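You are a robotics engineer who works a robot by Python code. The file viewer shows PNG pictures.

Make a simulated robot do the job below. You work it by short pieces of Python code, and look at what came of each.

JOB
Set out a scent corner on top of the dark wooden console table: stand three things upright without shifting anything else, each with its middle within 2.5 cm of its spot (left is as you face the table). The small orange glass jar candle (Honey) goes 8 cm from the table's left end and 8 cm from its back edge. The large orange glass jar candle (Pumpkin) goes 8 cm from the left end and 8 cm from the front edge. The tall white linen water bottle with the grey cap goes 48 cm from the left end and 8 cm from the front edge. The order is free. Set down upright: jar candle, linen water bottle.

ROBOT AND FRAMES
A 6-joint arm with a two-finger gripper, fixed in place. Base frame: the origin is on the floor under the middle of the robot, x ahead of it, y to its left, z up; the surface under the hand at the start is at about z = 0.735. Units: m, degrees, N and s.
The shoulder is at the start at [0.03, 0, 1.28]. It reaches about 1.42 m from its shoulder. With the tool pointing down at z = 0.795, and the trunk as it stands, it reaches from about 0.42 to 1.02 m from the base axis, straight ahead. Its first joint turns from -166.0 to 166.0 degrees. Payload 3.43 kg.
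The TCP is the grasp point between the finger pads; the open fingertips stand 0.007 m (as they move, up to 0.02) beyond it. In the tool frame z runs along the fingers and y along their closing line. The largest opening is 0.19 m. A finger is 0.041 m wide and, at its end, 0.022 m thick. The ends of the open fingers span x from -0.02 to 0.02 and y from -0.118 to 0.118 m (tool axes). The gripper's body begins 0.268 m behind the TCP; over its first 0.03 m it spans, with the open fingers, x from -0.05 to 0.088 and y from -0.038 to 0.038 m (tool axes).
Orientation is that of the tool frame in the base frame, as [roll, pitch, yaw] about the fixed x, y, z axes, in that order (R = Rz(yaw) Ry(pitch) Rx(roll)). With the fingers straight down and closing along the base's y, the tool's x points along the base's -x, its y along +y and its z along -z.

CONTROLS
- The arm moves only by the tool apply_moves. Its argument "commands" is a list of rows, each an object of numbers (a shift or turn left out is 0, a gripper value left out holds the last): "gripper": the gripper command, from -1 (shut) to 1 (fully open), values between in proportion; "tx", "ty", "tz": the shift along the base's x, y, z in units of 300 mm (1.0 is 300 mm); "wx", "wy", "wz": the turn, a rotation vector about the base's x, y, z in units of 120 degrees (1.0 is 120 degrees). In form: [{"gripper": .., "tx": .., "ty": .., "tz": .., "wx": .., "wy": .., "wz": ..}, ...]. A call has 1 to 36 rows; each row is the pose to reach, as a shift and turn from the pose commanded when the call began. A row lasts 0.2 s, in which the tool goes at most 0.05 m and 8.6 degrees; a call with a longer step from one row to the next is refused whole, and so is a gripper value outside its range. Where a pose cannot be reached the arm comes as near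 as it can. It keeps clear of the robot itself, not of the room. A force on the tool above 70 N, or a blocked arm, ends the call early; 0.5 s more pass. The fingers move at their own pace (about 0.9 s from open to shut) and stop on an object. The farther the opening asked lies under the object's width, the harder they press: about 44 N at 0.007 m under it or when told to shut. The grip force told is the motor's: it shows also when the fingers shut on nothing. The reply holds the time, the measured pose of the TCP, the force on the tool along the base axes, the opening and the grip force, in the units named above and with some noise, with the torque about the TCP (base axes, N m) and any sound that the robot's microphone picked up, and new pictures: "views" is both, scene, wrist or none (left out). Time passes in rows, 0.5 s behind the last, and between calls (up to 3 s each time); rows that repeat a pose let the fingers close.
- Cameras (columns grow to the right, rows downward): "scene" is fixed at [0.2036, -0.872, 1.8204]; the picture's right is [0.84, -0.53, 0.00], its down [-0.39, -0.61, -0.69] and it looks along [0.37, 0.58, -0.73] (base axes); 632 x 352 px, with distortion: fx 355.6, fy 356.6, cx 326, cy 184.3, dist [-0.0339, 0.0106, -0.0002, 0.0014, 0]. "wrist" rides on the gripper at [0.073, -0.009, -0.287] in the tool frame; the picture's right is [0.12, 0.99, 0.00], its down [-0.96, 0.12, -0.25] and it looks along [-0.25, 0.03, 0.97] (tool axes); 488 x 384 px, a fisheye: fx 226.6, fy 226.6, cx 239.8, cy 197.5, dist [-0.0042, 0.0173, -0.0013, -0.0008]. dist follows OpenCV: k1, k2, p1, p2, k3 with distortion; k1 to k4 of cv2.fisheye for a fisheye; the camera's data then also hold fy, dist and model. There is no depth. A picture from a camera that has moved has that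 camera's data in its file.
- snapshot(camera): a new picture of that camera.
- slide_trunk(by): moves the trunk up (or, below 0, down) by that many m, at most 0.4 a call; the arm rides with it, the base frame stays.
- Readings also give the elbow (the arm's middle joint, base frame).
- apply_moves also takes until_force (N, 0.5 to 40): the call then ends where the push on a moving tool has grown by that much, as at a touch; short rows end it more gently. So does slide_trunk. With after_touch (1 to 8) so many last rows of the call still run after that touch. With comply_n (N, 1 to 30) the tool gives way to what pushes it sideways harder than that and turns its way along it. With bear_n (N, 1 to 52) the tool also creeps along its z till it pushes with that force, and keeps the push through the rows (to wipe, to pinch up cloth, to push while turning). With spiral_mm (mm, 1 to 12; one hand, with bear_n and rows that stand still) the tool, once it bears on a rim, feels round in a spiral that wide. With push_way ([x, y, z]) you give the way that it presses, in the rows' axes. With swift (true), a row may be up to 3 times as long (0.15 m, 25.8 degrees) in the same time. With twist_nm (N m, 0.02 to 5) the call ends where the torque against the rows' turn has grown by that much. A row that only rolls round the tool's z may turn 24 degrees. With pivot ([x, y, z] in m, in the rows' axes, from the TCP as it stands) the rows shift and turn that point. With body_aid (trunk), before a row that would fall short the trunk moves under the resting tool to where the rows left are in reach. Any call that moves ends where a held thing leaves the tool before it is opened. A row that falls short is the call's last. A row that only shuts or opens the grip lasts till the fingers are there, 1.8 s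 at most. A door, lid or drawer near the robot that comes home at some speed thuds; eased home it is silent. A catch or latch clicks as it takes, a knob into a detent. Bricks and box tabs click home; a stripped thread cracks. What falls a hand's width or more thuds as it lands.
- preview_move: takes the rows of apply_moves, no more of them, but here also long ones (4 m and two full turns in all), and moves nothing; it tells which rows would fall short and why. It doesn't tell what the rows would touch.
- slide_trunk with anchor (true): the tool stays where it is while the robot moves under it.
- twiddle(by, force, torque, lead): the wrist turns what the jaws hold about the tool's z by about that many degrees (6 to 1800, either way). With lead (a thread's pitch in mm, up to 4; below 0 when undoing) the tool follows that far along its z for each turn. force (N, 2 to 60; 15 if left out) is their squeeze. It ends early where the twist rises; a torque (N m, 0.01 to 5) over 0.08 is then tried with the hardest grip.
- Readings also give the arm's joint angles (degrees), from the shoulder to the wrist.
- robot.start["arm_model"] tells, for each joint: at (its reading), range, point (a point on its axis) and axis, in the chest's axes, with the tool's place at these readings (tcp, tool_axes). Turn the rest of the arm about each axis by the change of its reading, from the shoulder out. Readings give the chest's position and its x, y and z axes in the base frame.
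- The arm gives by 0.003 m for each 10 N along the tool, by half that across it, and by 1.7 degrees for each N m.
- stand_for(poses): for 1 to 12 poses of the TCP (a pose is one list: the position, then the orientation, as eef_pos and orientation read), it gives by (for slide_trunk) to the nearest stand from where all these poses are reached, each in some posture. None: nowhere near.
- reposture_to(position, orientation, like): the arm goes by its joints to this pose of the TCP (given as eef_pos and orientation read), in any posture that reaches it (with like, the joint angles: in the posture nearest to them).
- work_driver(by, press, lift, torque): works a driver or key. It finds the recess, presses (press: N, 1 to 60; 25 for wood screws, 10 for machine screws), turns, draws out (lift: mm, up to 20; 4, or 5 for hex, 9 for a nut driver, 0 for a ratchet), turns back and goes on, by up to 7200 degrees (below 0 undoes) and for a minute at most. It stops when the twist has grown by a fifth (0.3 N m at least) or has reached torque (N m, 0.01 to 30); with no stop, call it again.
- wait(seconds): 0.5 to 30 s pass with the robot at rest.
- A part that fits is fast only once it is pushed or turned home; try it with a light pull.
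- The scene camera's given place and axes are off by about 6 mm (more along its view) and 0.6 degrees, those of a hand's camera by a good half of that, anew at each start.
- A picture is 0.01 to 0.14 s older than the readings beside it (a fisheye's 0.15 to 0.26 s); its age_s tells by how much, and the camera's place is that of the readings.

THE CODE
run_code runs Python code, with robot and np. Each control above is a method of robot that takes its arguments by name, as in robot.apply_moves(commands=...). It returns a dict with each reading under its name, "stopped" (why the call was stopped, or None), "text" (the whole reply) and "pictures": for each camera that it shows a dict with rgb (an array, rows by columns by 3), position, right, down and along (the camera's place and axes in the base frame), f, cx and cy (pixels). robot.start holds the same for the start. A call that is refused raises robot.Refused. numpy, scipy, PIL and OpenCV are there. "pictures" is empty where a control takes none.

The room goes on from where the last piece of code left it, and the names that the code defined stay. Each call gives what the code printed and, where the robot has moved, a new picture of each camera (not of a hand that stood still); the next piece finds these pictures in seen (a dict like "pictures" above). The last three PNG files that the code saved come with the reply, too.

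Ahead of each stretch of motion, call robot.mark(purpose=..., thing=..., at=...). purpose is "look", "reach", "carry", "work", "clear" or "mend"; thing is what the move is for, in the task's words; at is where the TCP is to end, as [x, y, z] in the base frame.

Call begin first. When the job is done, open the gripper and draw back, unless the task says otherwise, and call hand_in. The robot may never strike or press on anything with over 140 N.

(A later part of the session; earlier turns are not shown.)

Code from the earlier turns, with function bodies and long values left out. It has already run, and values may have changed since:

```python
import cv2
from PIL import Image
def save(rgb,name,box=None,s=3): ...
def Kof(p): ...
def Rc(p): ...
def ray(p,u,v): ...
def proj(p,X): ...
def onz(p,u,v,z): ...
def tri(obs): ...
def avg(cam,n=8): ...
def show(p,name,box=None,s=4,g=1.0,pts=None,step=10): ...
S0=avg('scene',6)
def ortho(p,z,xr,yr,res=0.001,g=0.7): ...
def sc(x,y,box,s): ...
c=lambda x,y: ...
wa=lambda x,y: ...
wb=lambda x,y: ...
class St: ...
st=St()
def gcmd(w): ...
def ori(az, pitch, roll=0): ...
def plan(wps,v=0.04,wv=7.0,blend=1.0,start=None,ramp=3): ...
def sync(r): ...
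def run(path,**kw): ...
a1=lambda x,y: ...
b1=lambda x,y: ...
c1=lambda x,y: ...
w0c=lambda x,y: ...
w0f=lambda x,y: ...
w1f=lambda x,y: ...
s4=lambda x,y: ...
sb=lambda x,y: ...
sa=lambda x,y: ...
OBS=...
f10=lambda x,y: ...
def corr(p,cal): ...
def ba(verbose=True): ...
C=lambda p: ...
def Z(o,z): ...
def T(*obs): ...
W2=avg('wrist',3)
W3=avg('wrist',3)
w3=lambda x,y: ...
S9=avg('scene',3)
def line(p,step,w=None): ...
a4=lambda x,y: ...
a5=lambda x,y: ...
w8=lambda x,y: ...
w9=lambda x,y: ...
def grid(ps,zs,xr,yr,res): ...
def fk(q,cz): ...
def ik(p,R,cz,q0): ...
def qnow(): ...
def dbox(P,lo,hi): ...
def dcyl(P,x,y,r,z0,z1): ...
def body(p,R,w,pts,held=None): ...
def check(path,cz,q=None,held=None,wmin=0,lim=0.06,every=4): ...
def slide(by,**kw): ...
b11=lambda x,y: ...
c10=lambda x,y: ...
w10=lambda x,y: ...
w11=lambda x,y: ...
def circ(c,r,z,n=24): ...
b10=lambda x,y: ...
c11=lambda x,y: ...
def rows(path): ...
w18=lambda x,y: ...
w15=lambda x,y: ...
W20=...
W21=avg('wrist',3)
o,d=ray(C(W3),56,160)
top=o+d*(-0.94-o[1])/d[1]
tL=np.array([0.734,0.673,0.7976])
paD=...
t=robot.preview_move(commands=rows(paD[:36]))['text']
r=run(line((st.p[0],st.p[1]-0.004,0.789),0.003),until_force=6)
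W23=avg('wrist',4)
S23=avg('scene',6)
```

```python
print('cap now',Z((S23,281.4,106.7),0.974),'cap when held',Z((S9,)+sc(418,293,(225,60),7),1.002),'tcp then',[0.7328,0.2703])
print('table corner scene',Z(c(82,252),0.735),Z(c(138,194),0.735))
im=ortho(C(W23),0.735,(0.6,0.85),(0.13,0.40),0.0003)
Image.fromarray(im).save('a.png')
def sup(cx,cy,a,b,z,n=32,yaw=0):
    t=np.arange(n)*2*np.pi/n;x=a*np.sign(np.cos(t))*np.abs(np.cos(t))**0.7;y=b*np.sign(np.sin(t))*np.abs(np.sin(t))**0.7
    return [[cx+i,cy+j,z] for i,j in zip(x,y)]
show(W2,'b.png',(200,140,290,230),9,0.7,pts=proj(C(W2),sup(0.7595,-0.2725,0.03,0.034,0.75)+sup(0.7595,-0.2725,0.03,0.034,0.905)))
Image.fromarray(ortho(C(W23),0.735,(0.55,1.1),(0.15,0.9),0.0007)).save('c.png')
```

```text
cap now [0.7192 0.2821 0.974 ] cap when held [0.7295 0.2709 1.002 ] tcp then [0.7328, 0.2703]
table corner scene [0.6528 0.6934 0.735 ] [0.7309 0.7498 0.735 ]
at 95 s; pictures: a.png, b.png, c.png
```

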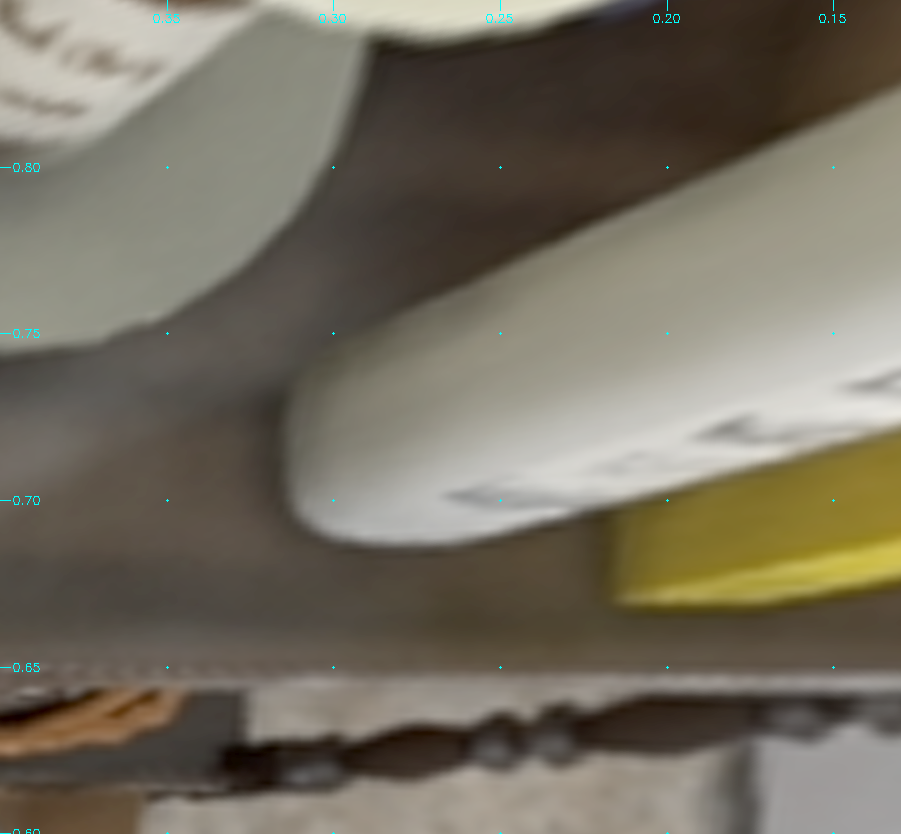

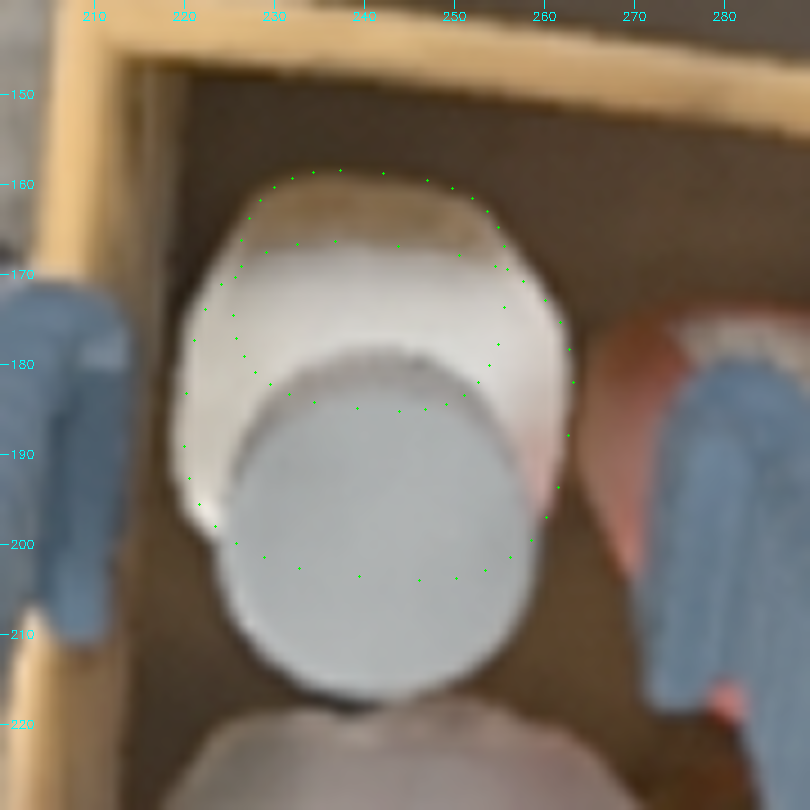

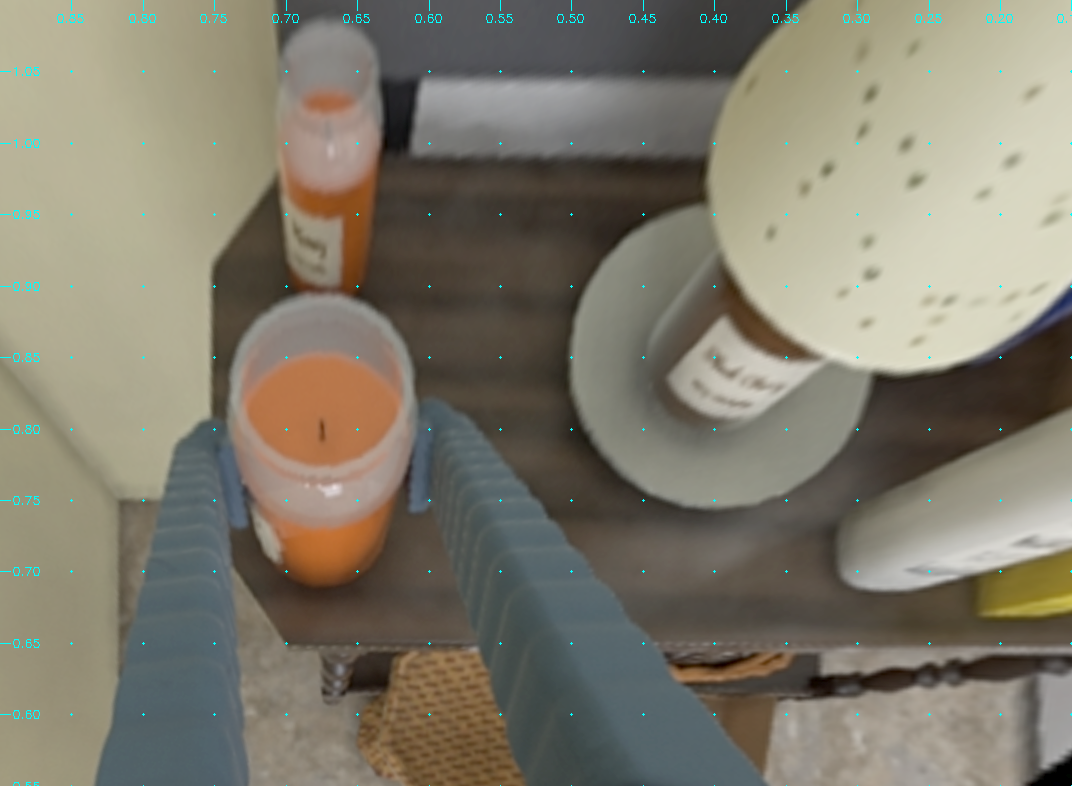

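```python
h5=np.array([np.cos(np.radians(5)),np.sin(np.radians(5)),0])
end=st.p-0.13*h5+[0,0,0.17]
robot.mark(purpose='clear',thing='large orange glass jar candle (Pumpkin)',at=[float(v) for v in end])
p=st.p+[0,0,-0.001]
r=run([(p,st.R,0.0),(p,st.R,0.14)])
W24=avg('wrist',3);W24=avg('wrist',3)
def orange_u(p):
    a=p['rgb'][215:240,195:290].astype(float);m=(a[...,0]>1.7*a[...,1])&(a[...,0]>110);return 195+np.nonzero(m)[1].mean()
print(orange_u(W23),orange_u(W24))
if r['gripper_width']>0.13 and abs(orange_u(W23)-orange_u(W24))<5:
    pa=plan([(st.p-0.07*h5+[0,0,0.075],None,None),(end,None,None)],v=0.03,blend=0.6)
    t=robot.preview_move(commands=rows(pa))['text'];print(t)
    if t.startswith('every'): r=run(pa)
W25=avg('wrist',4);S25=avg('scene',6)
Image.fromarray(ortho(C(W25),0.735,(0.55,1.1),(0.15,0.9),0.0007)).save('c.png')
show(W25,'a.png',None,3,0.7,step=20)
d=np.clip(np.abs(S25['rgb'].astype(int)-S0['rgb'])*3,0,255).astype(np.uint8);box=(215,40,500,352)
Image.fromarray(np.hstack([cv2.resize(np.ascontiguousarray(x[box[1]:box[3],box[0]:box[2]]),None,fx=3,fy=3,interpolation=cv2.INTER_CUBIC) for x in (S25['rgb'],d)])).save('b.png')
```

```text
time: 96.3
eef_pos: [0.733, 0.6723, 0.8037]
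orientation: [179.9, -44.9, 5.3]
ft_force: [-0.2, -0.7, -0.2]
ft_torque: [0.03, -0.01, -0.03]
gripper_width: 0.1401
gripper_force: 0.1
joint angles: [-57.6, 46.6, 0.0, 91.2, -74.2, 35.6, -66.5]
elbow: [0.2686, 0.3759, 1.3872]
joints allow a turn about the tool's z of: [240.0, -100.0]
trunk travel left (down, up): [-0.007, 0.433]
chest position: [-0.0003, 0.0008, 1.0288]
chest axes: [[1.0, 0.0, -0.0006], [0.0, 1.0, -0.0001], [0.0006, 0.0001, 1.0]]
stops so far: 1, the hardest at 73 N
240.2861111111111 240.2268907563025
every row is in reach
time: 98.9
eef_pos: [0.605, 0.662, 0.9706]
orientation: [179.9, -44.9, 5.3]
ft_force: [0.4, 0.3, -0.3]
ft_torque: [0.01, 0.03, 0.0]
gripper_width: 0.1401
gripper_force: 0.1
joint angles: [-66.1, 30.7, 0.0, 97.3, -60.6, 45.2, -76.7]
elbow: [0.1635, 0.3019, 1.4971]
out of reach, approached as far as the arm can: row 11 (row 11: the arm would meet the robot's body; short by 0.005 m and 0.0 degrees)
joints allow a turn about the tool's z of: [250.0, -90.0]
trunk travel left (down, up): [-0.007, 0.433]
chest position: [-0.0003, 0.0009, 1.0288]
chest axes: [[1.0, 0.0, -0.0006], [0.0, 1.0, -0.0002], [0.0006, 0.0002, 1.0]]
stops so far: 1, the hardest at 73 N
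at 99 s; pictures: scene, wrist, c.png, a.png, b.png
```

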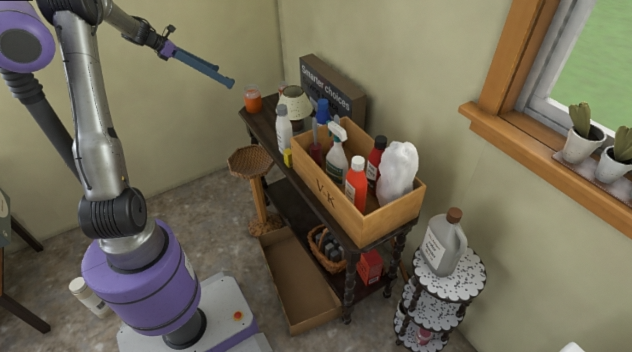

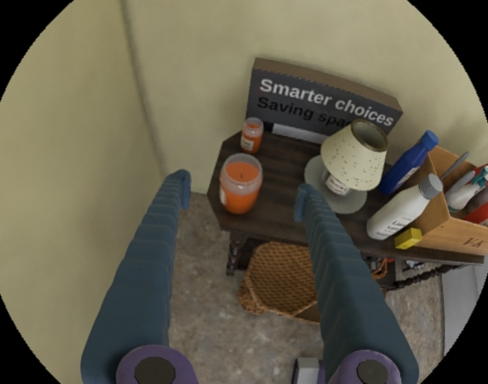

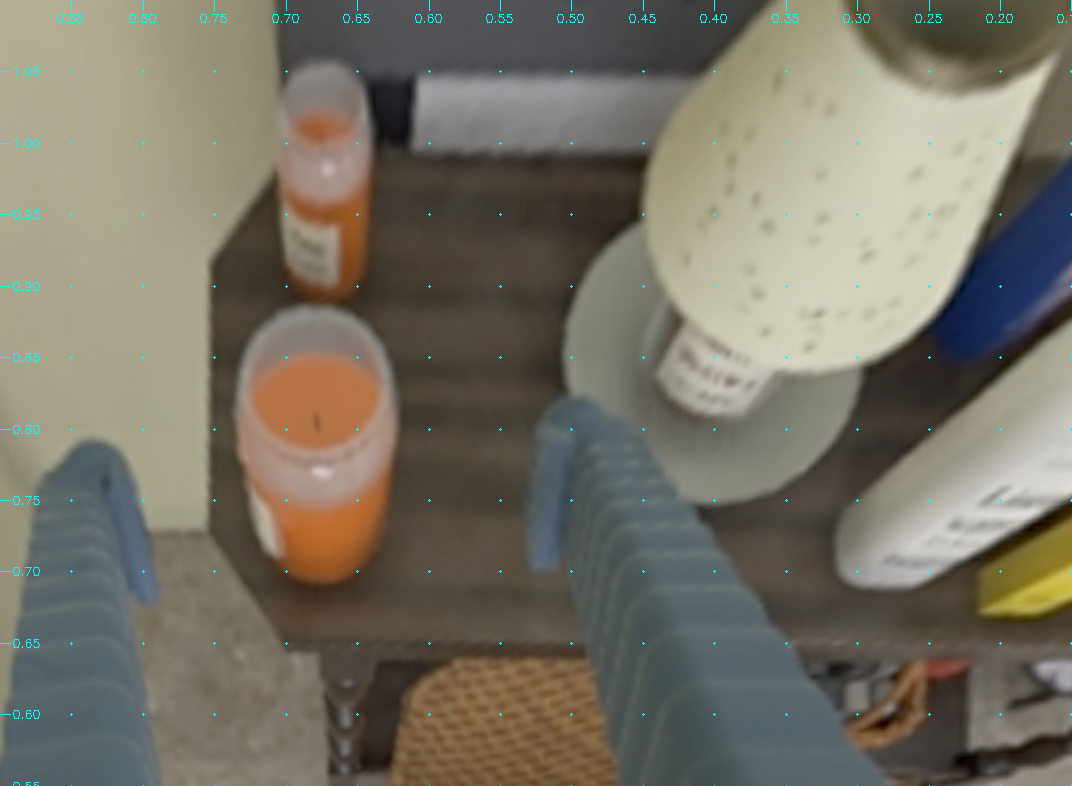

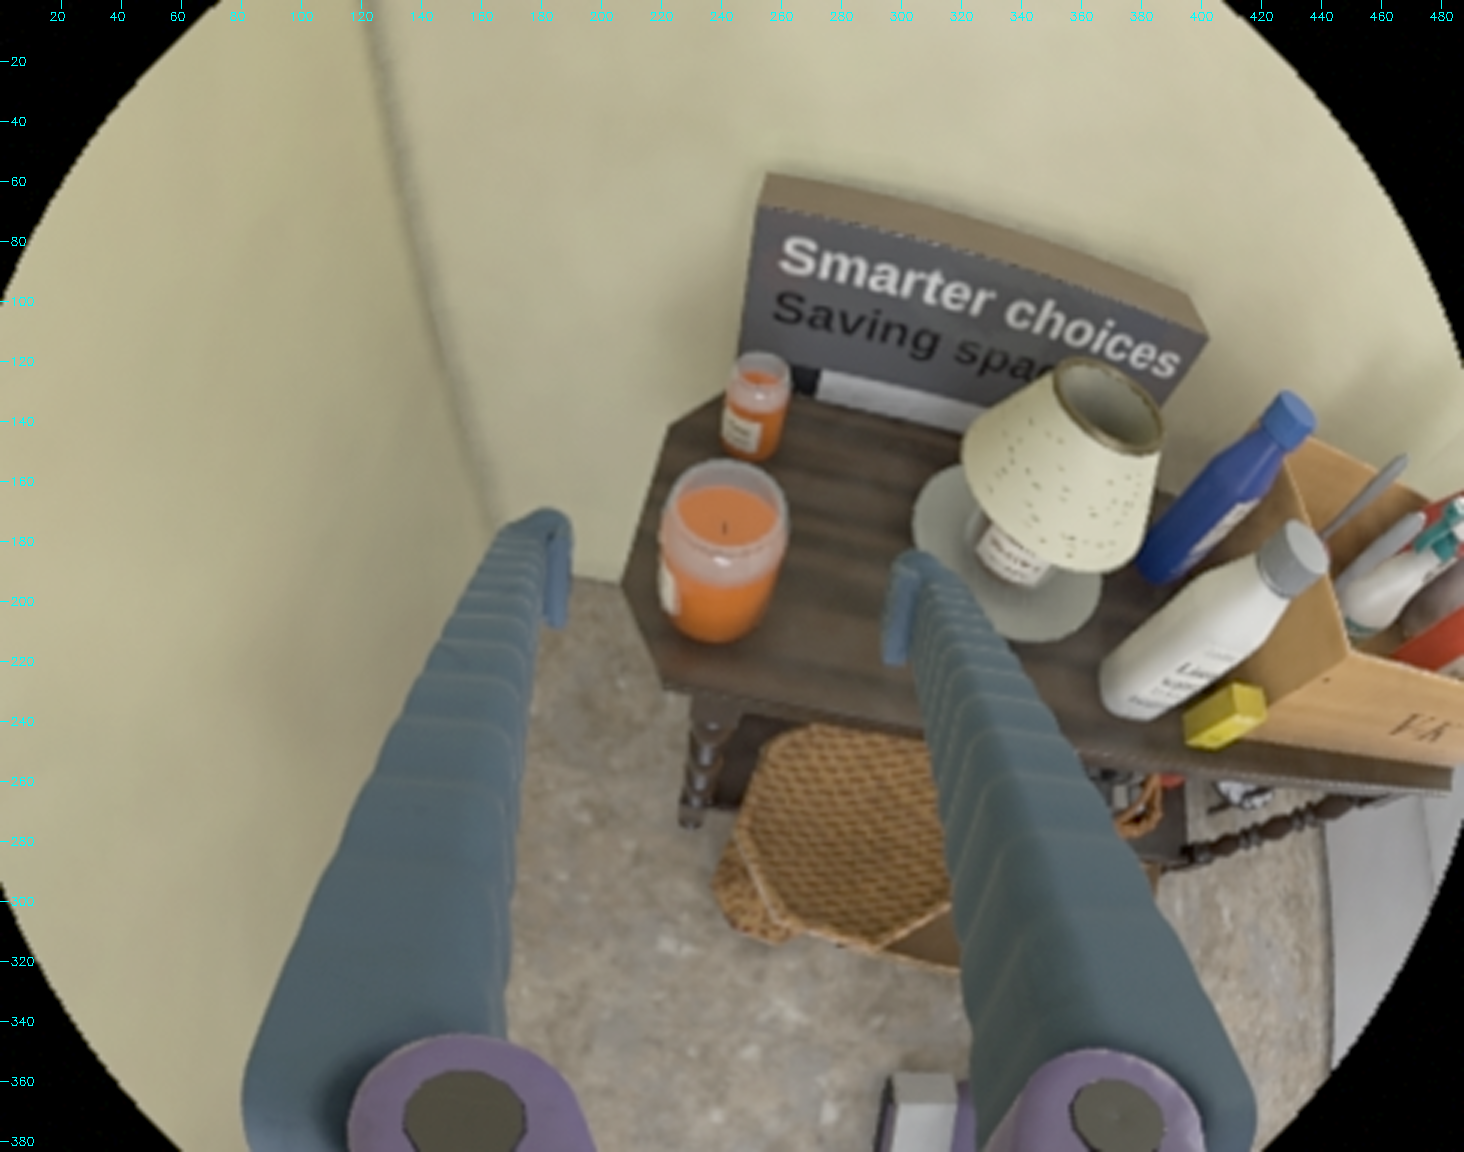

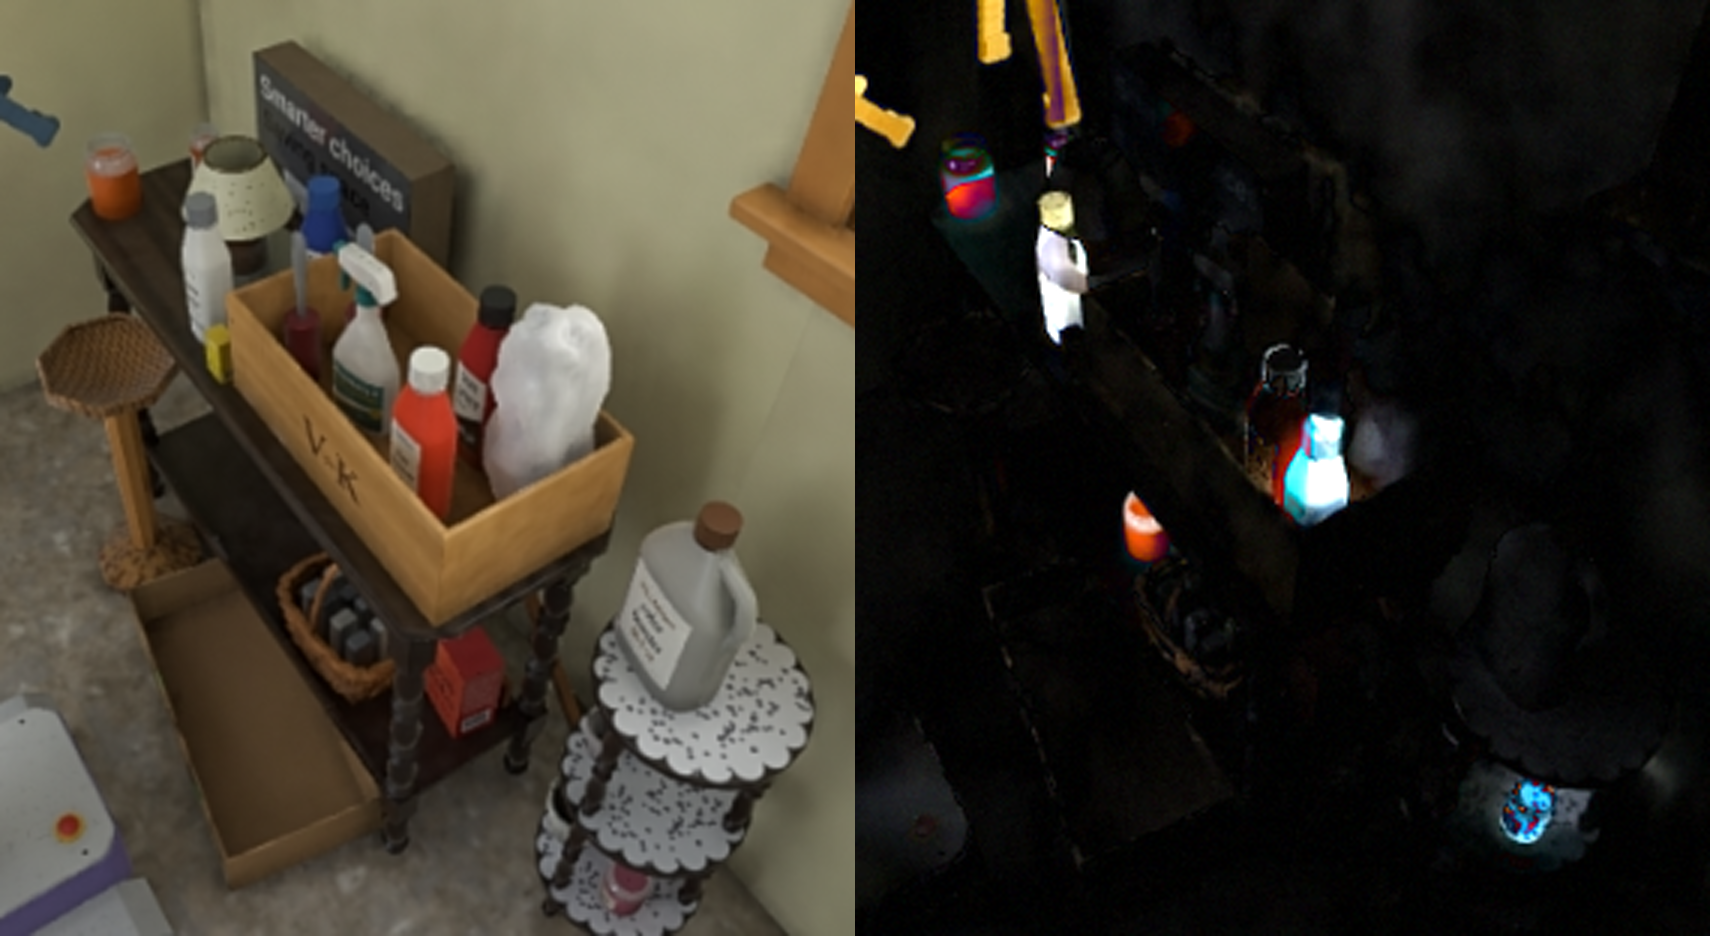

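```python
w25=lambda x,y:(W25,)+sc(x,y,(0,0),3)
cap,e=T(w25(1306,547),(S25,281.4,106.7));print('bottle cap',cap,e)
FL,e1=T(*OBS['tblFL'],w25(662,684));L,e2=T(*OBS['tblL'],w25(622,586));print(FL,L,e1,e2)
back=Z(w25(880,418),0.735)[0];print('back',back)
small=Z(w25(759,369),0.735+0.093);large=Z(w25(716,642),0.735)+[0.042,0,0]
print('bottle: left %.3f front %.3f'%(L[1]-cap[1],cap[0]-0.652))
print('large: left %.3f front %.3f'%(L[1]-large[1],large[0]-0.652))
print('small: left %.3f back %.3f'%(L[1]-small[1],back-small[0]))
show(W3,'a.png',(0,100,50,160),14,1.6)
show(W25,'b.png',(350,160,460,260),9,0.9)
```

```text
bottle cap [0.7187 0.2815 0.9742] [0.0003 0.0003]
[0.6535 0.7015 0.732 ] [0.7321 0.7537 0.7325] [0.0025 0.0017 0.0048 0.004 ] [0.0001 0.0015 0.0024 0.0033]
back 0.986044836691082
bottle: left 0.472 front 0.067
large: left 0.087 front 0.082
small: left 0.080 back 0.070
at 99 s; pictures: a.png, b.png
```

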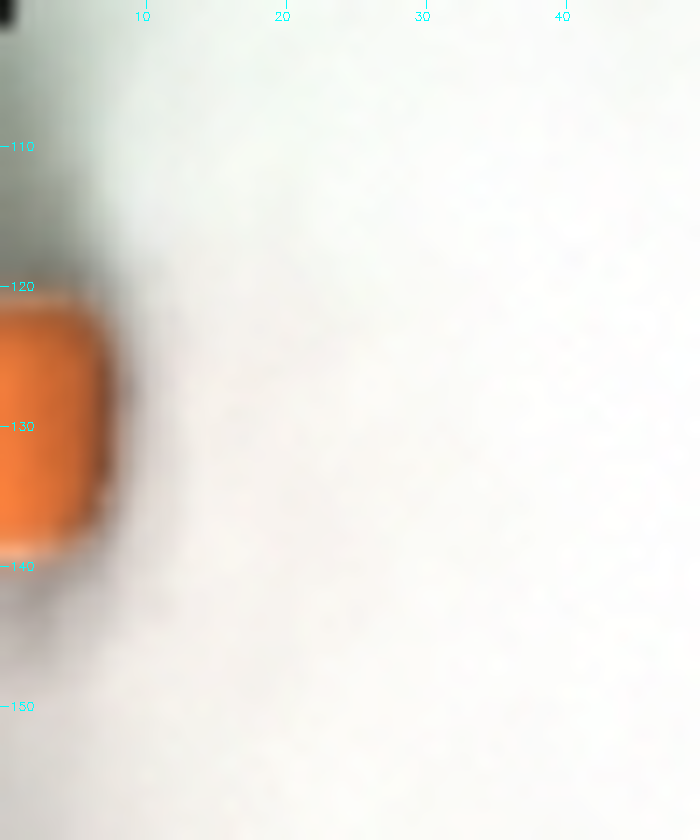

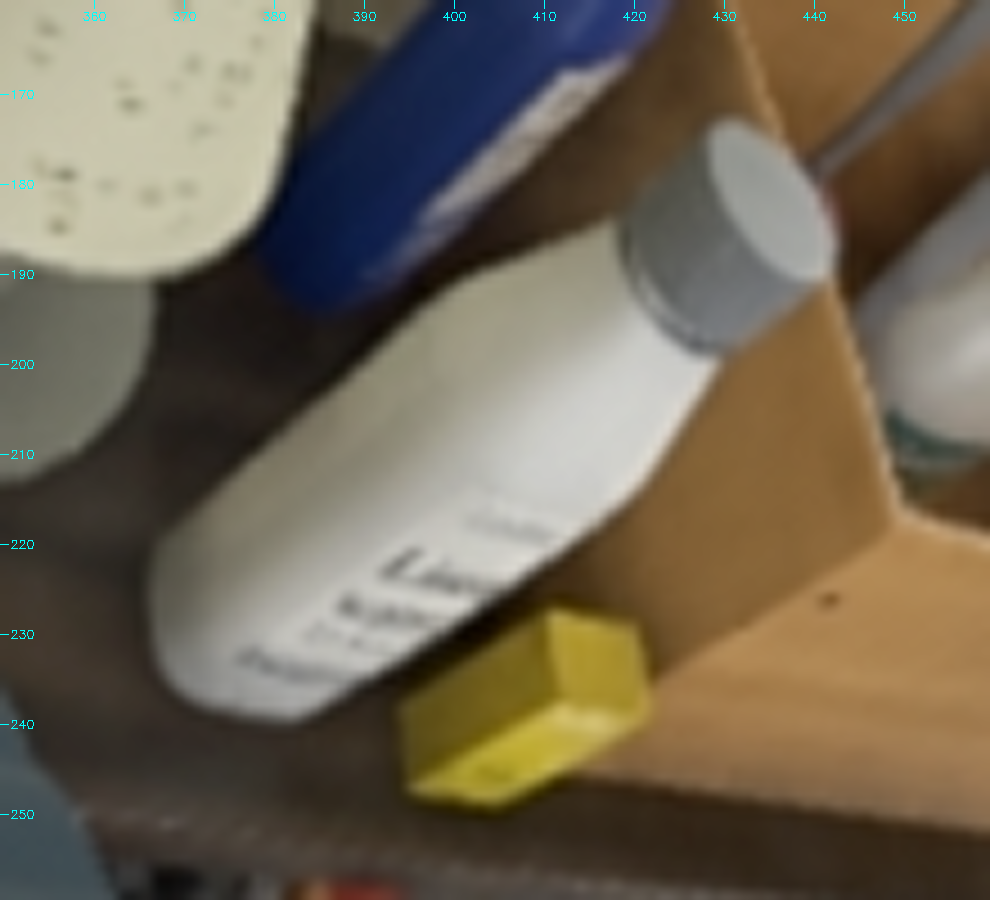

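Request:
hand_in()

```text
Handed in.
```

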